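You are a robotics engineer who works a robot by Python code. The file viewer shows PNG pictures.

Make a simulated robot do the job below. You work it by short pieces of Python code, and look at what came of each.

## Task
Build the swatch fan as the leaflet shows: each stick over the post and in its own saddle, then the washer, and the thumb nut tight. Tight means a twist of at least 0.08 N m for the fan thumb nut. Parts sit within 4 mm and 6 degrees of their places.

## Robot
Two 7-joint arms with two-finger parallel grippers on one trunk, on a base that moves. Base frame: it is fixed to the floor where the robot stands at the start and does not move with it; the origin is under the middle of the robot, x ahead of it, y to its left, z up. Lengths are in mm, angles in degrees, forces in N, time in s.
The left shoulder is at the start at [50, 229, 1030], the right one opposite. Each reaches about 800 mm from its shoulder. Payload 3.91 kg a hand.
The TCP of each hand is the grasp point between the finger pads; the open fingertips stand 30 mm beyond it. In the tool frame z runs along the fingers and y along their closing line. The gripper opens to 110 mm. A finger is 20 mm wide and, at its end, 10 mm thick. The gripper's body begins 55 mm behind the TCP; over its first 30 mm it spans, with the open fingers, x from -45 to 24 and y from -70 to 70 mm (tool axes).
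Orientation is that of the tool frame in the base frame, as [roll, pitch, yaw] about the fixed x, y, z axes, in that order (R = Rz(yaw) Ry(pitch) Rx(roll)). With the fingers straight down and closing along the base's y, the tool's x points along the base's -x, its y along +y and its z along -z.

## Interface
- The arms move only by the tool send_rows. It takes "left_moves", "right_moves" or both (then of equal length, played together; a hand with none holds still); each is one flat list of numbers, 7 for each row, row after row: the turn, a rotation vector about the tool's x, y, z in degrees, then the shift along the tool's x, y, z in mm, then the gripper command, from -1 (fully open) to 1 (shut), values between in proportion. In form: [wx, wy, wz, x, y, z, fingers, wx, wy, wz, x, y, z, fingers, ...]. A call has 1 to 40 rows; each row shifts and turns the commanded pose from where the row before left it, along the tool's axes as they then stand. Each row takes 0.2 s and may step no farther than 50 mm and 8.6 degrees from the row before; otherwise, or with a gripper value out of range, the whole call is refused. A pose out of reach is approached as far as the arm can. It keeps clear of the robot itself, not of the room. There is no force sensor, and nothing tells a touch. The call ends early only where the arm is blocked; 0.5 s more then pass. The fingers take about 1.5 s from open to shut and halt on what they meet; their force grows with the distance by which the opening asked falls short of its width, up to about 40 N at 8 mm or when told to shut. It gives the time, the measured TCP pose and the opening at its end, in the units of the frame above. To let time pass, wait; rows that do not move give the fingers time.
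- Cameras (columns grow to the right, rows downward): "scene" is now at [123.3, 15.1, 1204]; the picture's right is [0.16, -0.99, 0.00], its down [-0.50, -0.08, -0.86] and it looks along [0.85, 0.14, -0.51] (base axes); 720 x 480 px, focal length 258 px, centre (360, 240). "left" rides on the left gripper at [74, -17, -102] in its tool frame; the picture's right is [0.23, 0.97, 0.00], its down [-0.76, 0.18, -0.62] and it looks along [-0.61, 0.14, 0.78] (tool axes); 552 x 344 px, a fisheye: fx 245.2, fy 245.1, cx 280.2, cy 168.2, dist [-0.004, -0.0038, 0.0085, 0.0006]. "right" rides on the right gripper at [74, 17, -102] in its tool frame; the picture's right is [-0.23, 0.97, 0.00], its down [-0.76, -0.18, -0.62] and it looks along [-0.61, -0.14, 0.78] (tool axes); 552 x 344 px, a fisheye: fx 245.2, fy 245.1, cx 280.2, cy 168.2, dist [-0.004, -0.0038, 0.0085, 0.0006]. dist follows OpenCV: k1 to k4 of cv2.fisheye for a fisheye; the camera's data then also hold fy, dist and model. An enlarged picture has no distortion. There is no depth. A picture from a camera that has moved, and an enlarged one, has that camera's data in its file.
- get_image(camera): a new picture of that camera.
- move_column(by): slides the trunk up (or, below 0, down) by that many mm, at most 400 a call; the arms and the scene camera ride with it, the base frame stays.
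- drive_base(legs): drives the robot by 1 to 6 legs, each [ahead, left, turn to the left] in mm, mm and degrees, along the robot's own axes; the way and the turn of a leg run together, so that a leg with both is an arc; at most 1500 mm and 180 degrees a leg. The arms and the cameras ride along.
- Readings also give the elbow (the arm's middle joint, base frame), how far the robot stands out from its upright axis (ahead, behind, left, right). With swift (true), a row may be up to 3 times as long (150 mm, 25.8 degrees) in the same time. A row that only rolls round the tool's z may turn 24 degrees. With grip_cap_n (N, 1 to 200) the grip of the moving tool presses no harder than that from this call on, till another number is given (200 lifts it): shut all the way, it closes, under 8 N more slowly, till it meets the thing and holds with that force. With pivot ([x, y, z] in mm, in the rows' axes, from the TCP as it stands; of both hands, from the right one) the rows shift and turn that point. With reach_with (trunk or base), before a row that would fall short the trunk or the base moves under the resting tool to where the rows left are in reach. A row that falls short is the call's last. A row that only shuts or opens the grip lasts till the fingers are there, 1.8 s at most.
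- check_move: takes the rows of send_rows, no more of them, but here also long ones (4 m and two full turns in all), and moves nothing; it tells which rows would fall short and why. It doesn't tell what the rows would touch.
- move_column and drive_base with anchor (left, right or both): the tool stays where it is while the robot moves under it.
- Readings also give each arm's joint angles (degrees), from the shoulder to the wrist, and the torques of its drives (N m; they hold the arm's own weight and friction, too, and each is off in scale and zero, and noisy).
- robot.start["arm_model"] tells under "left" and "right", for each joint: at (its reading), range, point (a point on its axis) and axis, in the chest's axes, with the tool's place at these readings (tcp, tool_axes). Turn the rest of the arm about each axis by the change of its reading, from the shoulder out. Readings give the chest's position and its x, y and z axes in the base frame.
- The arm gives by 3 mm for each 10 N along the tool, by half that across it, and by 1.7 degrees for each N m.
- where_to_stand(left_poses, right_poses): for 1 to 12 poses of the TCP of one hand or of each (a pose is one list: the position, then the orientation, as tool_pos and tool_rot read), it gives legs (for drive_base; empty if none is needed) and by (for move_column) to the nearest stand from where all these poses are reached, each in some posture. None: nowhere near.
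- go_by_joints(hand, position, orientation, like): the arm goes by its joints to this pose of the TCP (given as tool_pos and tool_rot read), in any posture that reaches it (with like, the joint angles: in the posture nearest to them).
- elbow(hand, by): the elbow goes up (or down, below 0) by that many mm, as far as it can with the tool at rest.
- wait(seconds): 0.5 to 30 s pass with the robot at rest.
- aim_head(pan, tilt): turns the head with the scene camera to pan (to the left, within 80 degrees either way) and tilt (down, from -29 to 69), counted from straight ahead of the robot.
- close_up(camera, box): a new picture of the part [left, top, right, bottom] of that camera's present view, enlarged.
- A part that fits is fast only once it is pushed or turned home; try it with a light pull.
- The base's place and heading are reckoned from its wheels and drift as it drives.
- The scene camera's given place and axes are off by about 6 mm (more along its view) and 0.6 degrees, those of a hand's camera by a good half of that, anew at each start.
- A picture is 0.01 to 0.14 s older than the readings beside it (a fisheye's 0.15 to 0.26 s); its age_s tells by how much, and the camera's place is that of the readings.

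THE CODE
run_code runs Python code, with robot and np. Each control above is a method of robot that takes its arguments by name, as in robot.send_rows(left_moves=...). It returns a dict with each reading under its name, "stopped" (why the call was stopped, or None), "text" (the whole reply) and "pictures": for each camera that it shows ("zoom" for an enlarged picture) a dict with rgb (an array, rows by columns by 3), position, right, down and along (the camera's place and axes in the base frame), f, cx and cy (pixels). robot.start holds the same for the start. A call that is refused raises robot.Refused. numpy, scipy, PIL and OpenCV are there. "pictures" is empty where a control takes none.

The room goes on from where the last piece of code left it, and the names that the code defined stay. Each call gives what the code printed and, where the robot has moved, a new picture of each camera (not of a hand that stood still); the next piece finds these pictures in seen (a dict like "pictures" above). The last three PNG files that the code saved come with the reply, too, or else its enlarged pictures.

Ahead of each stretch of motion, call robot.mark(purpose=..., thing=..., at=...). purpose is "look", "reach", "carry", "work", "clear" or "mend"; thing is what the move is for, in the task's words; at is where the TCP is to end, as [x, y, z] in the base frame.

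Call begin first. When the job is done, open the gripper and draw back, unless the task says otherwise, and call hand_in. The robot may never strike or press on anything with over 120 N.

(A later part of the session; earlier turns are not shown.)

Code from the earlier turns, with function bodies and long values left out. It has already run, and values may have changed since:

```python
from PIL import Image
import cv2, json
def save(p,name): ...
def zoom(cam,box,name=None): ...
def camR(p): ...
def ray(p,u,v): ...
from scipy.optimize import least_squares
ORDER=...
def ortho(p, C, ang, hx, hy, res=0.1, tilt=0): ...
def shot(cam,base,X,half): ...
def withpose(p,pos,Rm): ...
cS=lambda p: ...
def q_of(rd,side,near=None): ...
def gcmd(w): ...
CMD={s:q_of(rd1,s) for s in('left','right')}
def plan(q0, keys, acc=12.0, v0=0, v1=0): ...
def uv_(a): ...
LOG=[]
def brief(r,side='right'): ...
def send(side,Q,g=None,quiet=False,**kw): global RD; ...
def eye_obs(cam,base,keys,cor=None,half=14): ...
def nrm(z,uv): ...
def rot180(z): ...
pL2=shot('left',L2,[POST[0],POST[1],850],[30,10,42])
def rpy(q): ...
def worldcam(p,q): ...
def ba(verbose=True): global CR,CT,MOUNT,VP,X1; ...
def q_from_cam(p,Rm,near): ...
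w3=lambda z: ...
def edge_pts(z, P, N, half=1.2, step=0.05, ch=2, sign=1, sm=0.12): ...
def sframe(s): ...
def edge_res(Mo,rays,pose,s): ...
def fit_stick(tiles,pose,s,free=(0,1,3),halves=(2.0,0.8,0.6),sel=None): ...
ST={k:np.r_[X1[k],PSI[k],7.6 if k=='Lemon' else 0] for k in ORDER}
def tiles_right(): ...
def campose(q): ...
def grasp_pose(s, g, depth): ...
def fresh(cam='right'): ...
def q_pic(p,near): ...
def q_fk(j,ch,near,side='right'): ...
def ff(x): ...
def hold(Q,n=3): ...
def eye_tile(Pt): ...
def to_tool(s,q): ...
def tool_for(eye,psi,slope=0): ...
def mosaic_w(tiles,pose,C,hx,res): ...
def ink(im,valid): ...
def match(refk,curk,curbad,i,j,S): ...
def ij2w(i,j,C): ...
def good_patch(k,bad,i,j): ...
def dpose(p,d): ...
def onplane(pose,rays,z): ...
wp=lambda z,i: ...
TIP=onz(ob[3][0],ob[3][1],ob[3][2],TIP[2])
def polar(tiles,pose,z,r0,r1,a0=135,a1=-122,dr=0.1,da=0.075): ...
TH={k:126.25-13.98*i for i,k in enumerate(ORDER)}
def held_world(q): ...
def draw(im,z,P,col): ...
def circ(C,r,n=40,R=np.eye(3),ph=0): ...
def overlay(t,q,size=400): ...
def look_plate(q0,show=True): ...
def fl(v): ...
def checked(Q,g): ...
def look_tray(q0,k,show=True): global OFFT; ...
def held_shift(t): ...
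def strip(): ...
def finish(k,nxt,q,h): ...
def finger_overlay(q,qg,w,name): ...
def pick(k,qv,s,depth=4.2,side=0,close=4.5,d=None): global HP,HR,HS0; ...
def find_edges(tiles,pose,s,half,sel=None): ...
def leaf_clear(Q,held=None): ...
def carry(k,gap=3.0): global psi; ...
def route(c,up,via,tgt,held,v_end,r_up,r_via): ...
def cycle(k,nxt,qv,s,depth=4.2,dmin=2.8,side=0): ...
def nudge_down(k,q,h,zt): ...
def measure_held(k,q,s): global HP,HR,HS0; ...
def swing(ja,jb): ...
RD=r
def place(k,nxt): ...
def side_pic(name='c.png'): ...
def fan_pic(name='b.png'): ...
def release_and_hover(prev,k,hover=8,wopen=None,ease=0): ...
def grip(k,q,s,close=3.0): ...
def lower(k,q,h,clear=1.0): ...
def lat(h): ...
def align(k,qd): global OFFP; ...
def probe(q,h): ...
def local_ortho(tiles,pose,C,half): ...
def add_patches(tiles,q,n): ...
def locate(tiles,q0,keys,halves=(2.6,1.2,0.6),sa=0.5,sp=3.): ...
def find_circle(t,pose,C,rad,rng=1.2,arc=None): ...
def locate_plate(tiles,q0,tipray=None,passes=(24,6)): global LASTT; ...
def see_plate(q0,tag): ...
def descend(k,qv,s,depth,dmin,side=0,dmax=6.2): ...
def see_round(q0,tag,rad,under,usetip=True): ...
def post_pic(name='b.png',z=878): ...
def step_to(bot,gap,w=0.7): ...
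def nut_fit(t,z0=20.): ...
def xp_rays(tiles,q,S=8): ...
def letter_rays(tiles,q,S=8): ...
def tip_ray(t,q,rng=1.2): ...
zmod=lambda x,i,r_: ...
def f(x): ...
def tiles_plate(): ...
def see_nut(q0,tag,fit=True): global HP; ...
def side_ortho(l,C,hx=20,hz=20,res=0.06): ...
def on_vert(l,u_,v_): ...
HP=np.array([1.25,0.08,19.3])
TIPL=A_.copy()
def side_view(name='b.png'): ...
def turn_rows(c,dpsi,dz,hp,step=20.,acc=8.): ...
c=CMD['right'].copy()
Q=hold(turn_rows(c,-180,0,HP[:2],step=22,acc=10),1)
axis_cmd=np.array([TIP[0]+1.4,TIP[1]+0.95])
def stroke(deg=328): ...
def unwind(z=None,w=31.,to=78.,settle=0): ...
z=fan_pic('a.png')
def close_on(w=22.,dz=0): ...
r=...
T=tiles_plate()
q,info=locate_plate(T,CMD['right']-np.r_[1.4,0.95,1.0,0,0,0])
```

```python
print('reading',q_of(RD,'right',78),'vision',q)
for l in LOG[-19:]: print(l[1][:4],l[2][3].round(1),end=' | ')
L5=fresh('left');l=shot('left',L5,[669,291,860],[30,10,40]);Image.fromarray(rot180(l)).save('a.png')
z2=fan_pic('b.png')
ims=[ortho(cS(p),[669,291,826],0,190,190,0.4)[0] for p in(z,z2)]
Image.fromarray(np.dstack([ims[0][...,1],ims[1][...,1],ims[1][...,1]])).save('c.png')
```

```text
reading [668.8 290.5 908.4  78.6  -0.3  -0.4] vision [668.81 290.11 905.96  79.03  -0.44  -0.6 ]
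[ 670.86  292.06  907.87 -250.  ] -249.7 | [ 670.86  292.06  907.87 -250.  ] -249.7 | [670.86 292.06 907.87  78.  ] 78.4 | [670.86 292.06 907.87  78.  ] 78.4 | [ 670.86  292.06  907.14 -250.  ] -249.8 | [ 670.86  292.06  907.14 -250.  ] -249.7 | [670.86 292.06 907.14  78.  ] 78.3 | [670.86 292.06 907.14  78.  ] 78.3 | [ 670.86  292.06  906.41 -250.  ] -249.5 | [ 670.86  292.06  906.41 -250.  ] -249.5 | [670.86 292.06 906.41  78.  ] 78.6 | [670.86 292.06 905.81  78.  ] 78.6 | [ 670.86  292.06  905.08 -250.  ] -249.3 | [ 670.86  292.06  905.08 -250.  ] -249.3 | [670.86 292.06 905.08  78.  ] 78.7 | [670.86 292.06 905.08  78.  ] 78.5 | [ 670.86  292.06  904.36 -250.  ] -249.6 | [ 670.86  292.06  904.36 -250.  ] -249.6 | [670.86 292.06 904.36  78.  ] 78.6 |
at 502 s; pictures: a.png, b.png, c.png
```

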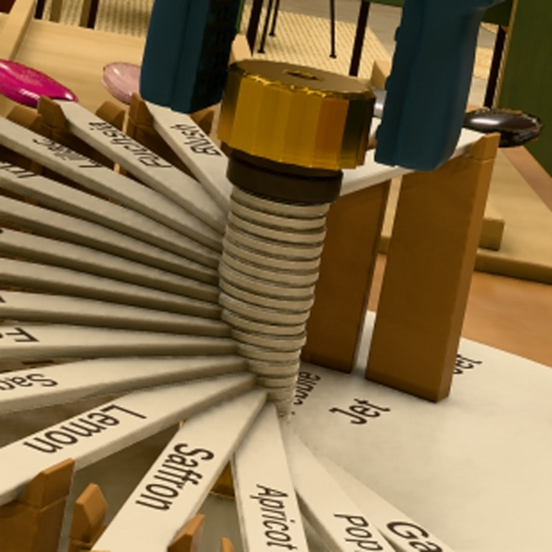

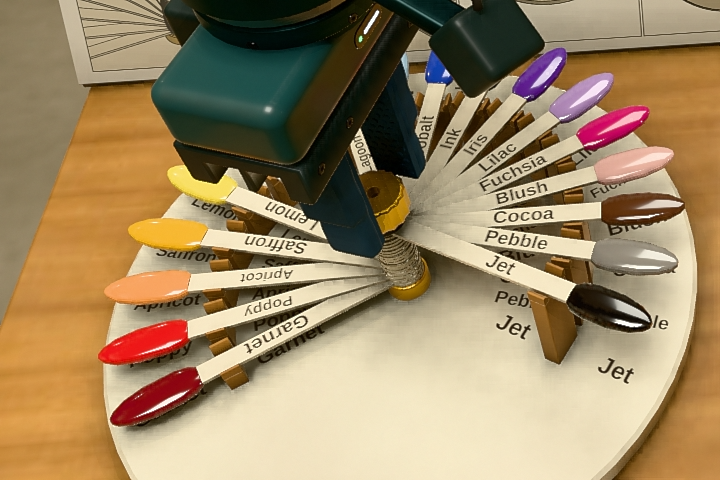

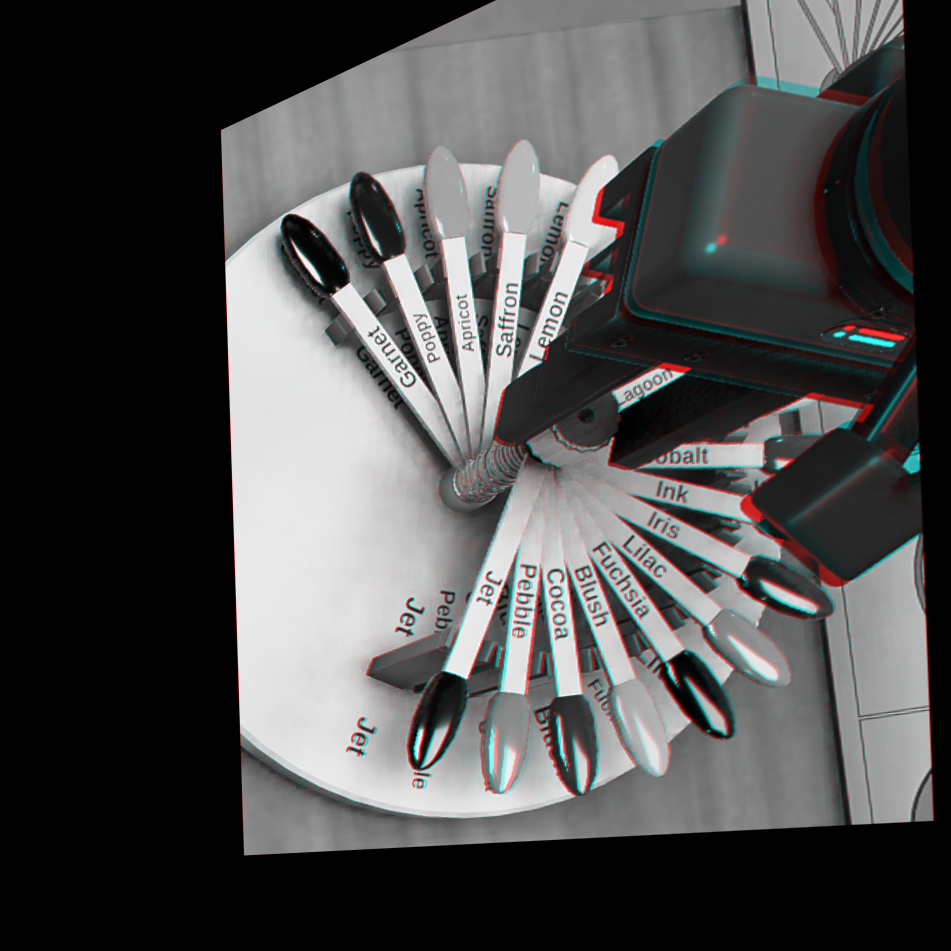

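```python
def torque(n=3):
    ts=[robot.wait(seconds=0.5)['right_joint torques'][6] for _ in range(n)];return round(float(np.mean(ts)),3),ts
def nut_top(q):
    t=zoom('right',[235,95,325,185]);C=np.array([TIP[0],TIP[1],TIP[2]+3.5]);im,G=ortho(withpose(t,*campose(q)),C,0,15,15,0.08)
    return np.clip(im.astype(float)*1.5,0,255).astype(np.uint8)
def where():
    q,info=locate_plate(tiles_plate(),CMD['right']-np.r_[1.4,1.2,0.3,0,0,0]);return q
print('free',torque())
r=close_on(19.5);print(r['right_width'],'closed',torque(2));q=where();ims=[nut_top(q)];sv=[side_view(None)];print(q)
for i in range(3):
    c=CMD['right'].copy();Q=np.tile(c,(2,1));Q[:,3]-=[4,8]
    r=send('right',Q,quiet=True);tq=torque(2);q=where();print('psi',q[3].round(1),'width',r['right_width'],r['right_joint torques'][6],tq);ims.append(nut_top(q))
    if abs(tq[0])>0.2: break
Image.fromarray(np.hstack(ims)).save('a.png');sv.append(side_view(None));Image.fromarray(np.hstack(sv)).save('b.png')
```

```text
free (-0.013, [0.03, -0.05, -0.02])
25.0 closed (-0.04, [-0.03, -0.05])
[669.1  290.45 906.07  78.92  -0.37  -0.23]
psi 71.3 width 24.7 0.19 (0.195, [0.18, 0.21])
psi 63.5 width 24.6 0.27 (0.225, [0.22, 0.23])
at 508 s; pictures: scene, right, a.png, b.png
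```

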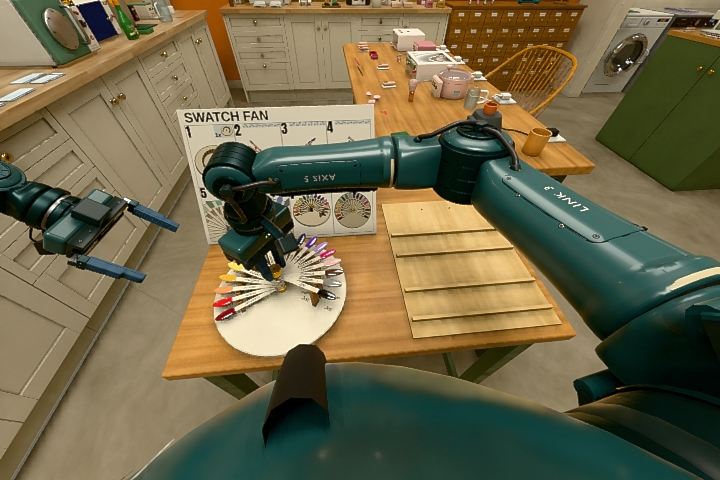

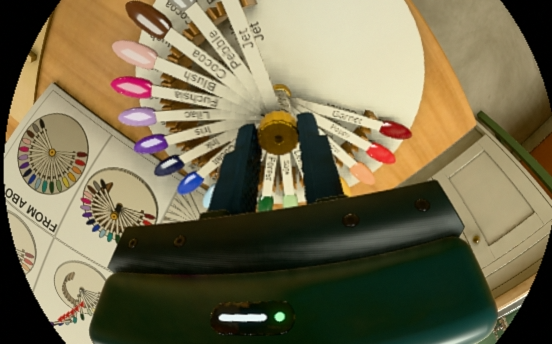

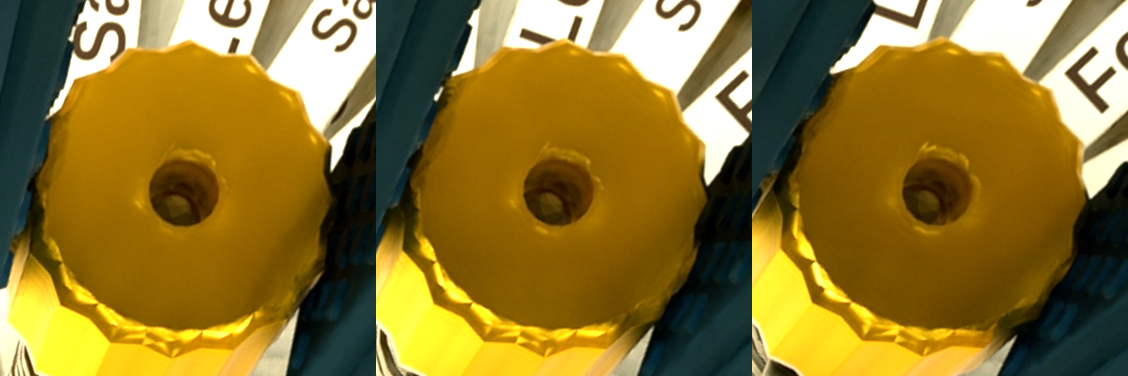

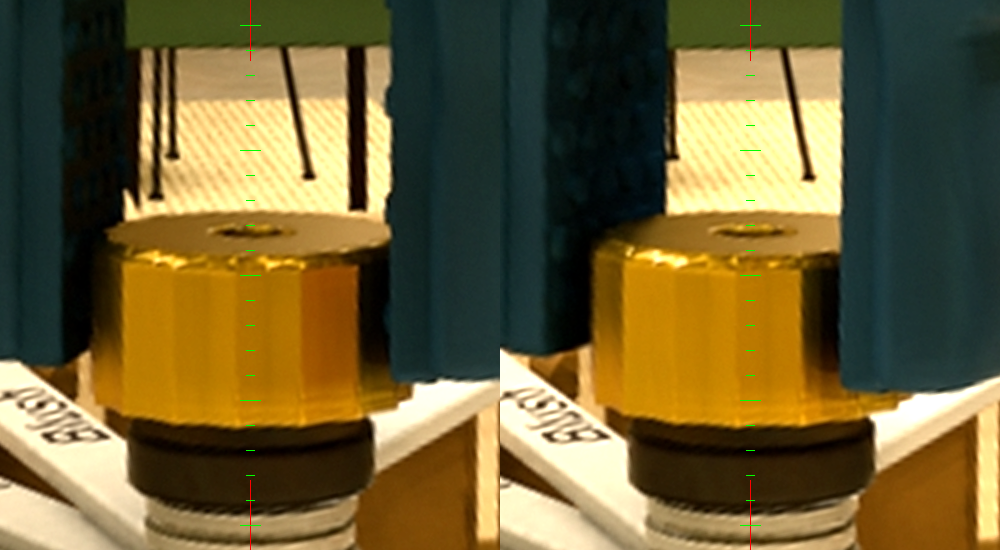

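```python
def tall(l,C,name=None):
    im,u=side_ortho(l,C,20,40,0.08);return np.clip(im.astype(float)*1.3,0,255).astype(np.uint8)
o,d=ray(pL2,221,494);n=(o-TIP)*[1,1,0];n/=np.linalg.norm(n);T0=o+d*((TIP-o)@n)/(d@n);print('tip in the early side view',T0)
L5=fresh('left');l=shot('left',L5,[669,291,858],[30,10,45])
ims=[tall(pL2,T0-[0,0,33]),tall(l,TIPL-[0,0,33])]
for im in ims:
    for zz in range(-72,8,2):
        y=int(500-(zz+33)/0.08);cv2.line(im,(0,y),(10 if zz%10 else 24,y),(0,255,0),1)
        if zz%10==0: cv2.putText(im,str(zz),(26,y+4),0,0.45,(0,255,0),1)
Image.fromarray(np.hstack(ims)).save('a.png')
S=fresh('scene');lz=zoom('scene',[240,183,330,243]);save(lz,'b.png')
```

```text
tip in the early side view [668.   291.08 889.51]
at 508 s; pictures: a.png, b.png
```

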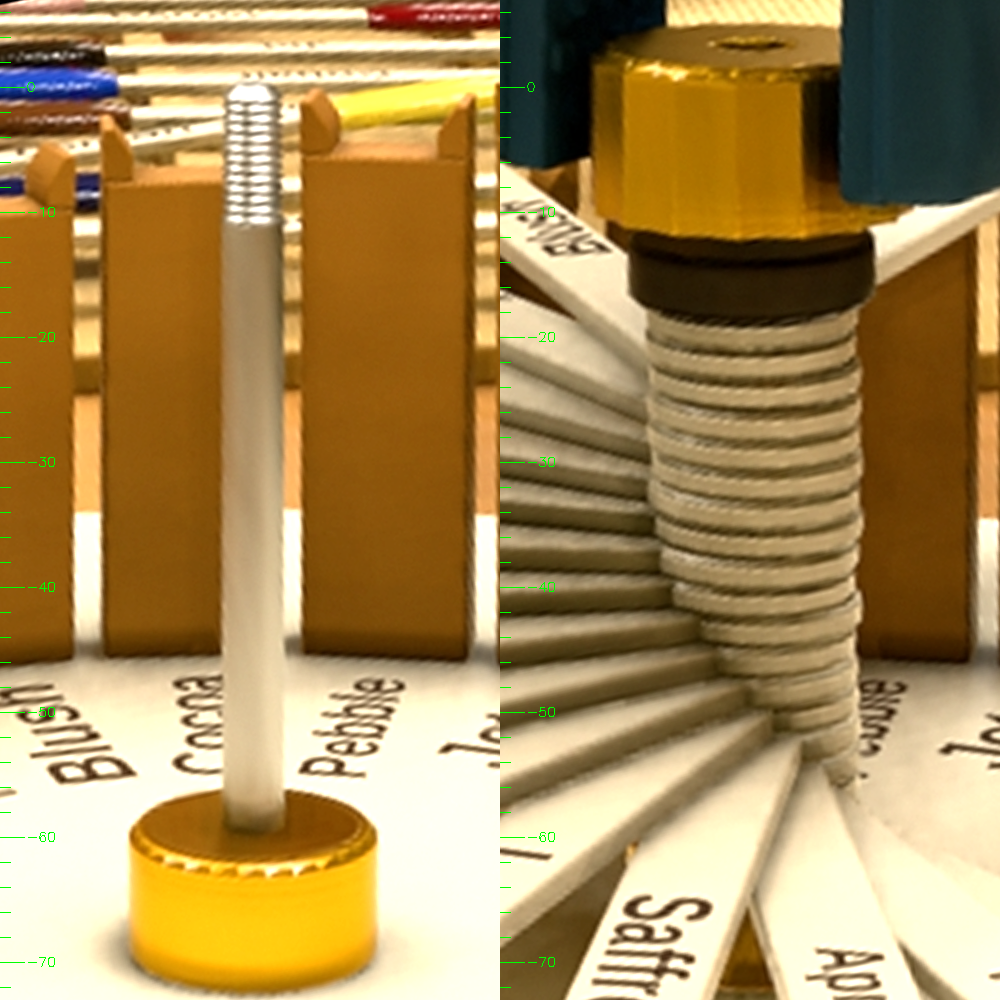

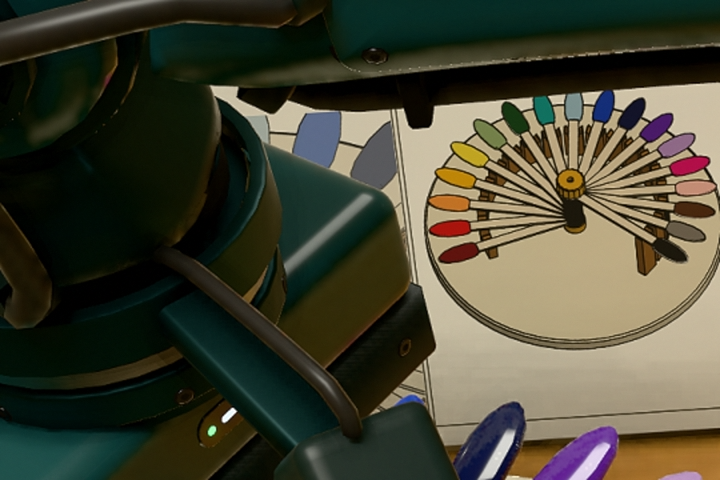

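```python
c=CMD['right'].copy();up=c.copy();up[2]=965;end=np.array([660,60,1040,15,0,0.])
Q=hold(plan(c,[(up,25,20),(end,0,35)],acc=8),2);print(leaf_clear(Q));checked(Q,-1)
robot.mark(purpose='clear',thing='thumb nut',at=fl(end[:3]))
send('right',c[None],gcmd(34),quiet=True)
r=send('right',Q,np.where(np.arange(len(Q))<4,gcmd(34),-1.))
S=fresh('scene');zf=shot('scene',cS(S),[690,285,845],[112,135,10]);save(zf,'a.png')
Rf=fresh();wc=worldcam(Rf,CMD['right']);tf=[shot('right',wc,np.r_[TIP[:2],850]+70*uv_(a),[65,65,22]) for a in(110,50,-20,-90)]
im,v=mosaic_w(tf,campose(CMD['right']),np.r_[TIP[:2],850],150,0.3);Image.fromarray(np.rot90(im)).save('b.png')
L5=fresh('left');l=shot('left',L5,[700,300,850],[95,40,35]);Image.fromarray(rot180(l)).save('c.png')
```

```text
136.15169977690456
t 513.1 stop None | read [ 658.8   60.8 1044.6   15.8   -0.4    0.1] cmd [ 660.   60. 1040.   15.    0.    0.] w 110.0 | j [96.5, 44.8, -77.0, 122.6, -76.8, 102.0, -99.6] elbow [669.8, -233.0, 1168.5] chest [277.9, 102.8, 1136.6]
at 513 s; pictures: scene, right, a.png, b.png, c.png
```

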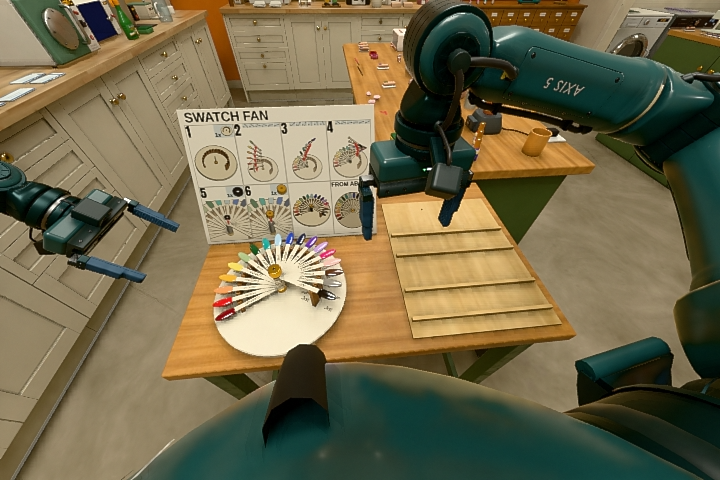

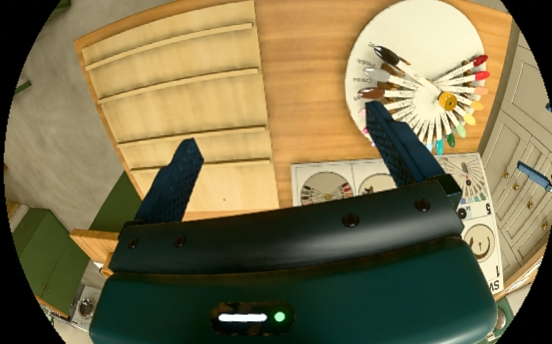

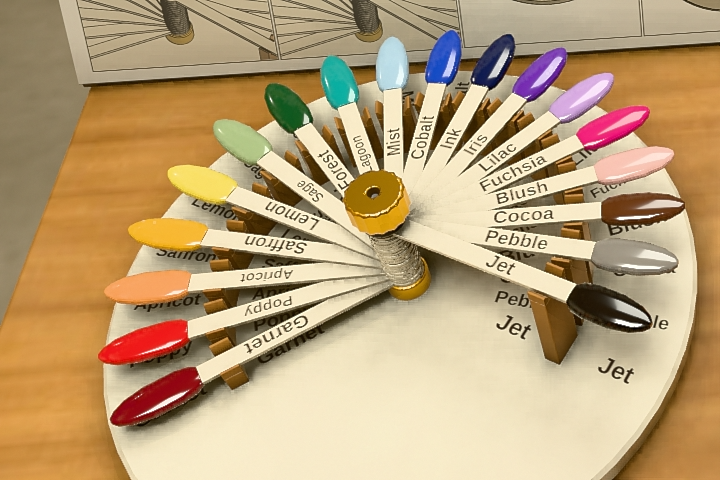

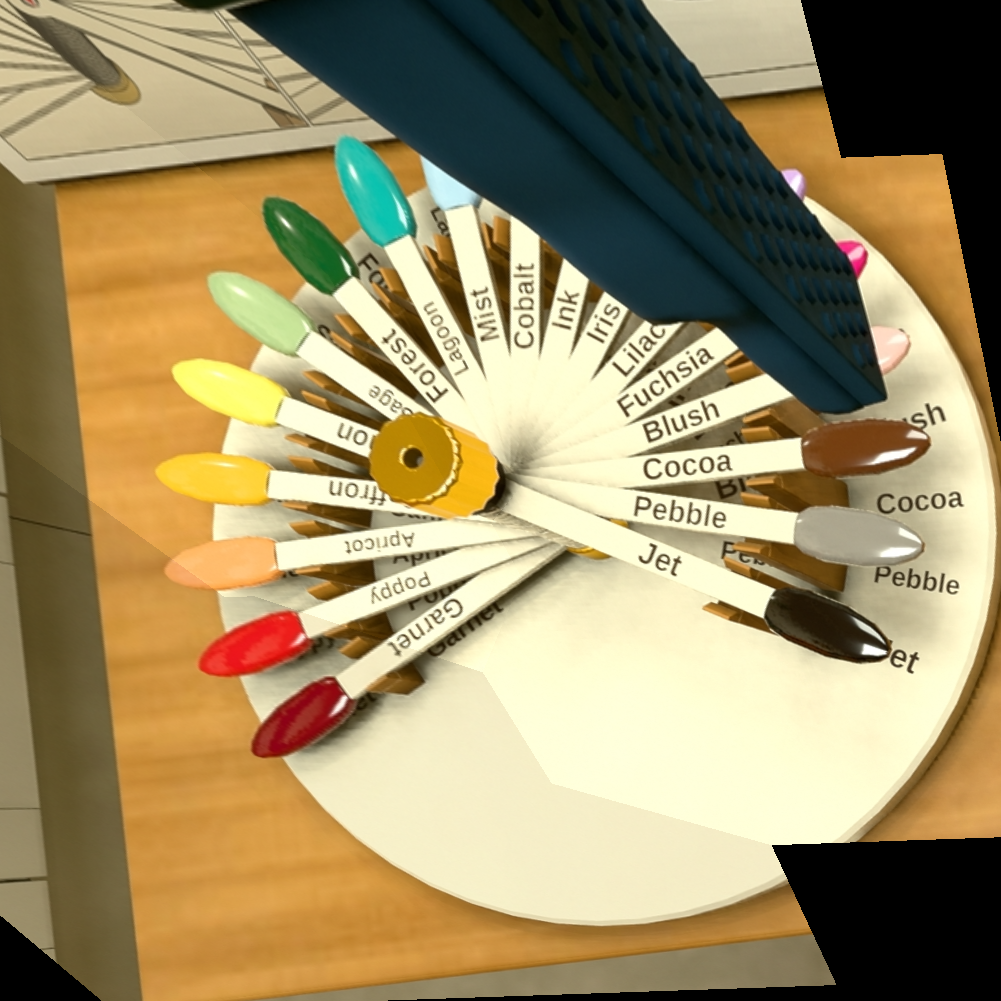

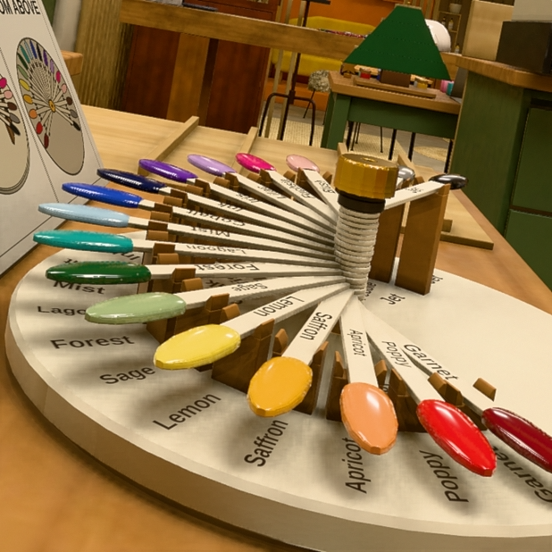

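```python
for i,k in enumerate(ORDER): ST['P'+k]=np.array([TIP[0],TIP[1],824.0+2.37*(i+1),TH[k],0])
sel=lambda M:((M[:,4]==1)&(M[:,0]>72))|(M[:,4]==2)
z0=cS(zf);p0=(np.array(z0['position']),camR(z0));pose=p0
for h in(3.0,1.5,0.8):
    dat=[(k,*find_edges([zf],pose,ST['P'+k],h,sel)) for k in ORDER]
    f=lambda x:np.concatenate([edge_res(d[1],d[2],dpose(pose,x),ST['P'+d[0]])/0.3 for d in dat]+[x/[3,3,3,.4,.4,.4]])
    pose=dpose(pose,least_squares(f,np.zeros(6),loss='soft_l1').x)
z=withpose(zf,*pose);im=cv2.resize(np.asarray(zf['rgb']).astype(np.uint8),None,fx=2,fy=2,interpolation=cv2.INTER_CUBIC);zz=dict(z,f=z['f']*2,cx=z['cx']*2+.5,cy=z['cy']*2+.5)
for k in ORDER:
    s_,n,e=fit_stick([zf],pose,ST['P'+k],free=(3,),halves=(2,1),sel=sel);print(k,round(s_[3]-TH[k],2),n,e,end=' | ')
    O,R=sframe(ST['P'+k]);draw(im,zz,O+np.array([[60,4.5,0],[94.3,4.5,0],[94.3,-4.5,0],[60,-4.5,0]])@R.T,(255,0,0))
Image.fromarray(im[:900,150:]).save('a.png')
```

```text
Garnet 0.21 [0, 12, 9] 0.077 | Poppy 0.18 [0, 12, 9] 0.096 | Apricot 0.18 [0, 12, 4] 0.133 | Saffron 0.19 [0, 11, 4] 0.108 | Lemon -0.48 [0, 14, 4] 0.098 | Sage -0.28 [0, 12, 0] 0.085 | Forest 0.12 [0, 14, 0] 0.092 | Lagoon 0.05 [0, 14, 8] 0.112 | Mist -0.22 [0, 11, 3] 0.109 | Cobalt -0.0 [0, 13, 4] 0.098 | Ink 0.0 [0, 12, 5] 0.104 | Iris -0.0 [0, 13, 8] 0.06 | Lilac -0.65 [0, 14, 4] 0.106 | Fuchsia -0.26 [0, 14, 9] 0.071 | Blush -0.09 [0, 11, 5] 0.113 | Cocoa 0.12 [0, 12, 9] 0.093 | Pebble 0.31 [0, 11, 0] 0.101 | Jet 0.09 [0, 13, 0] 0.068 |
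at 513 s; pictures: a.png
```

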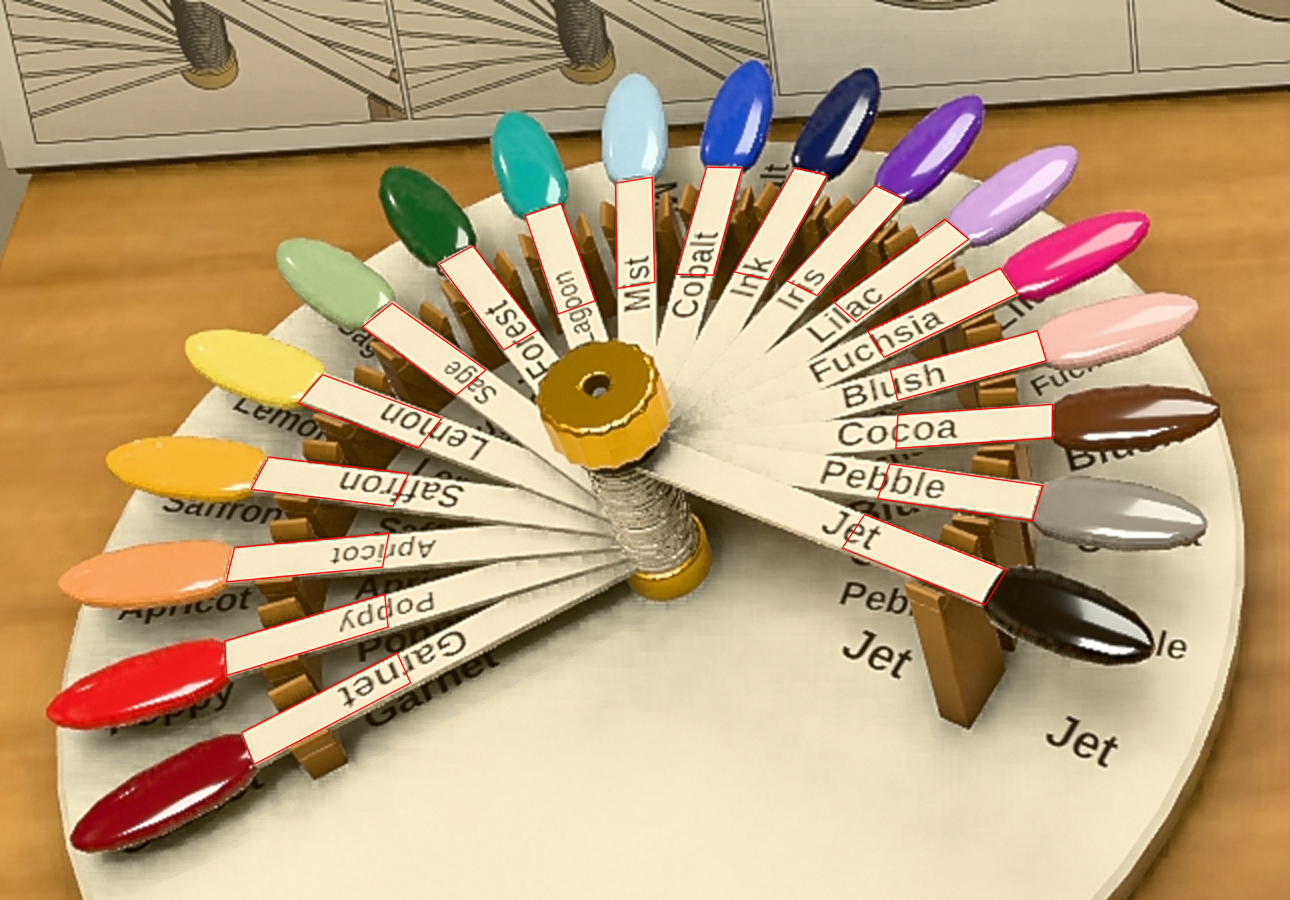

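Request:
hand_in()

```text
Handed in.
```

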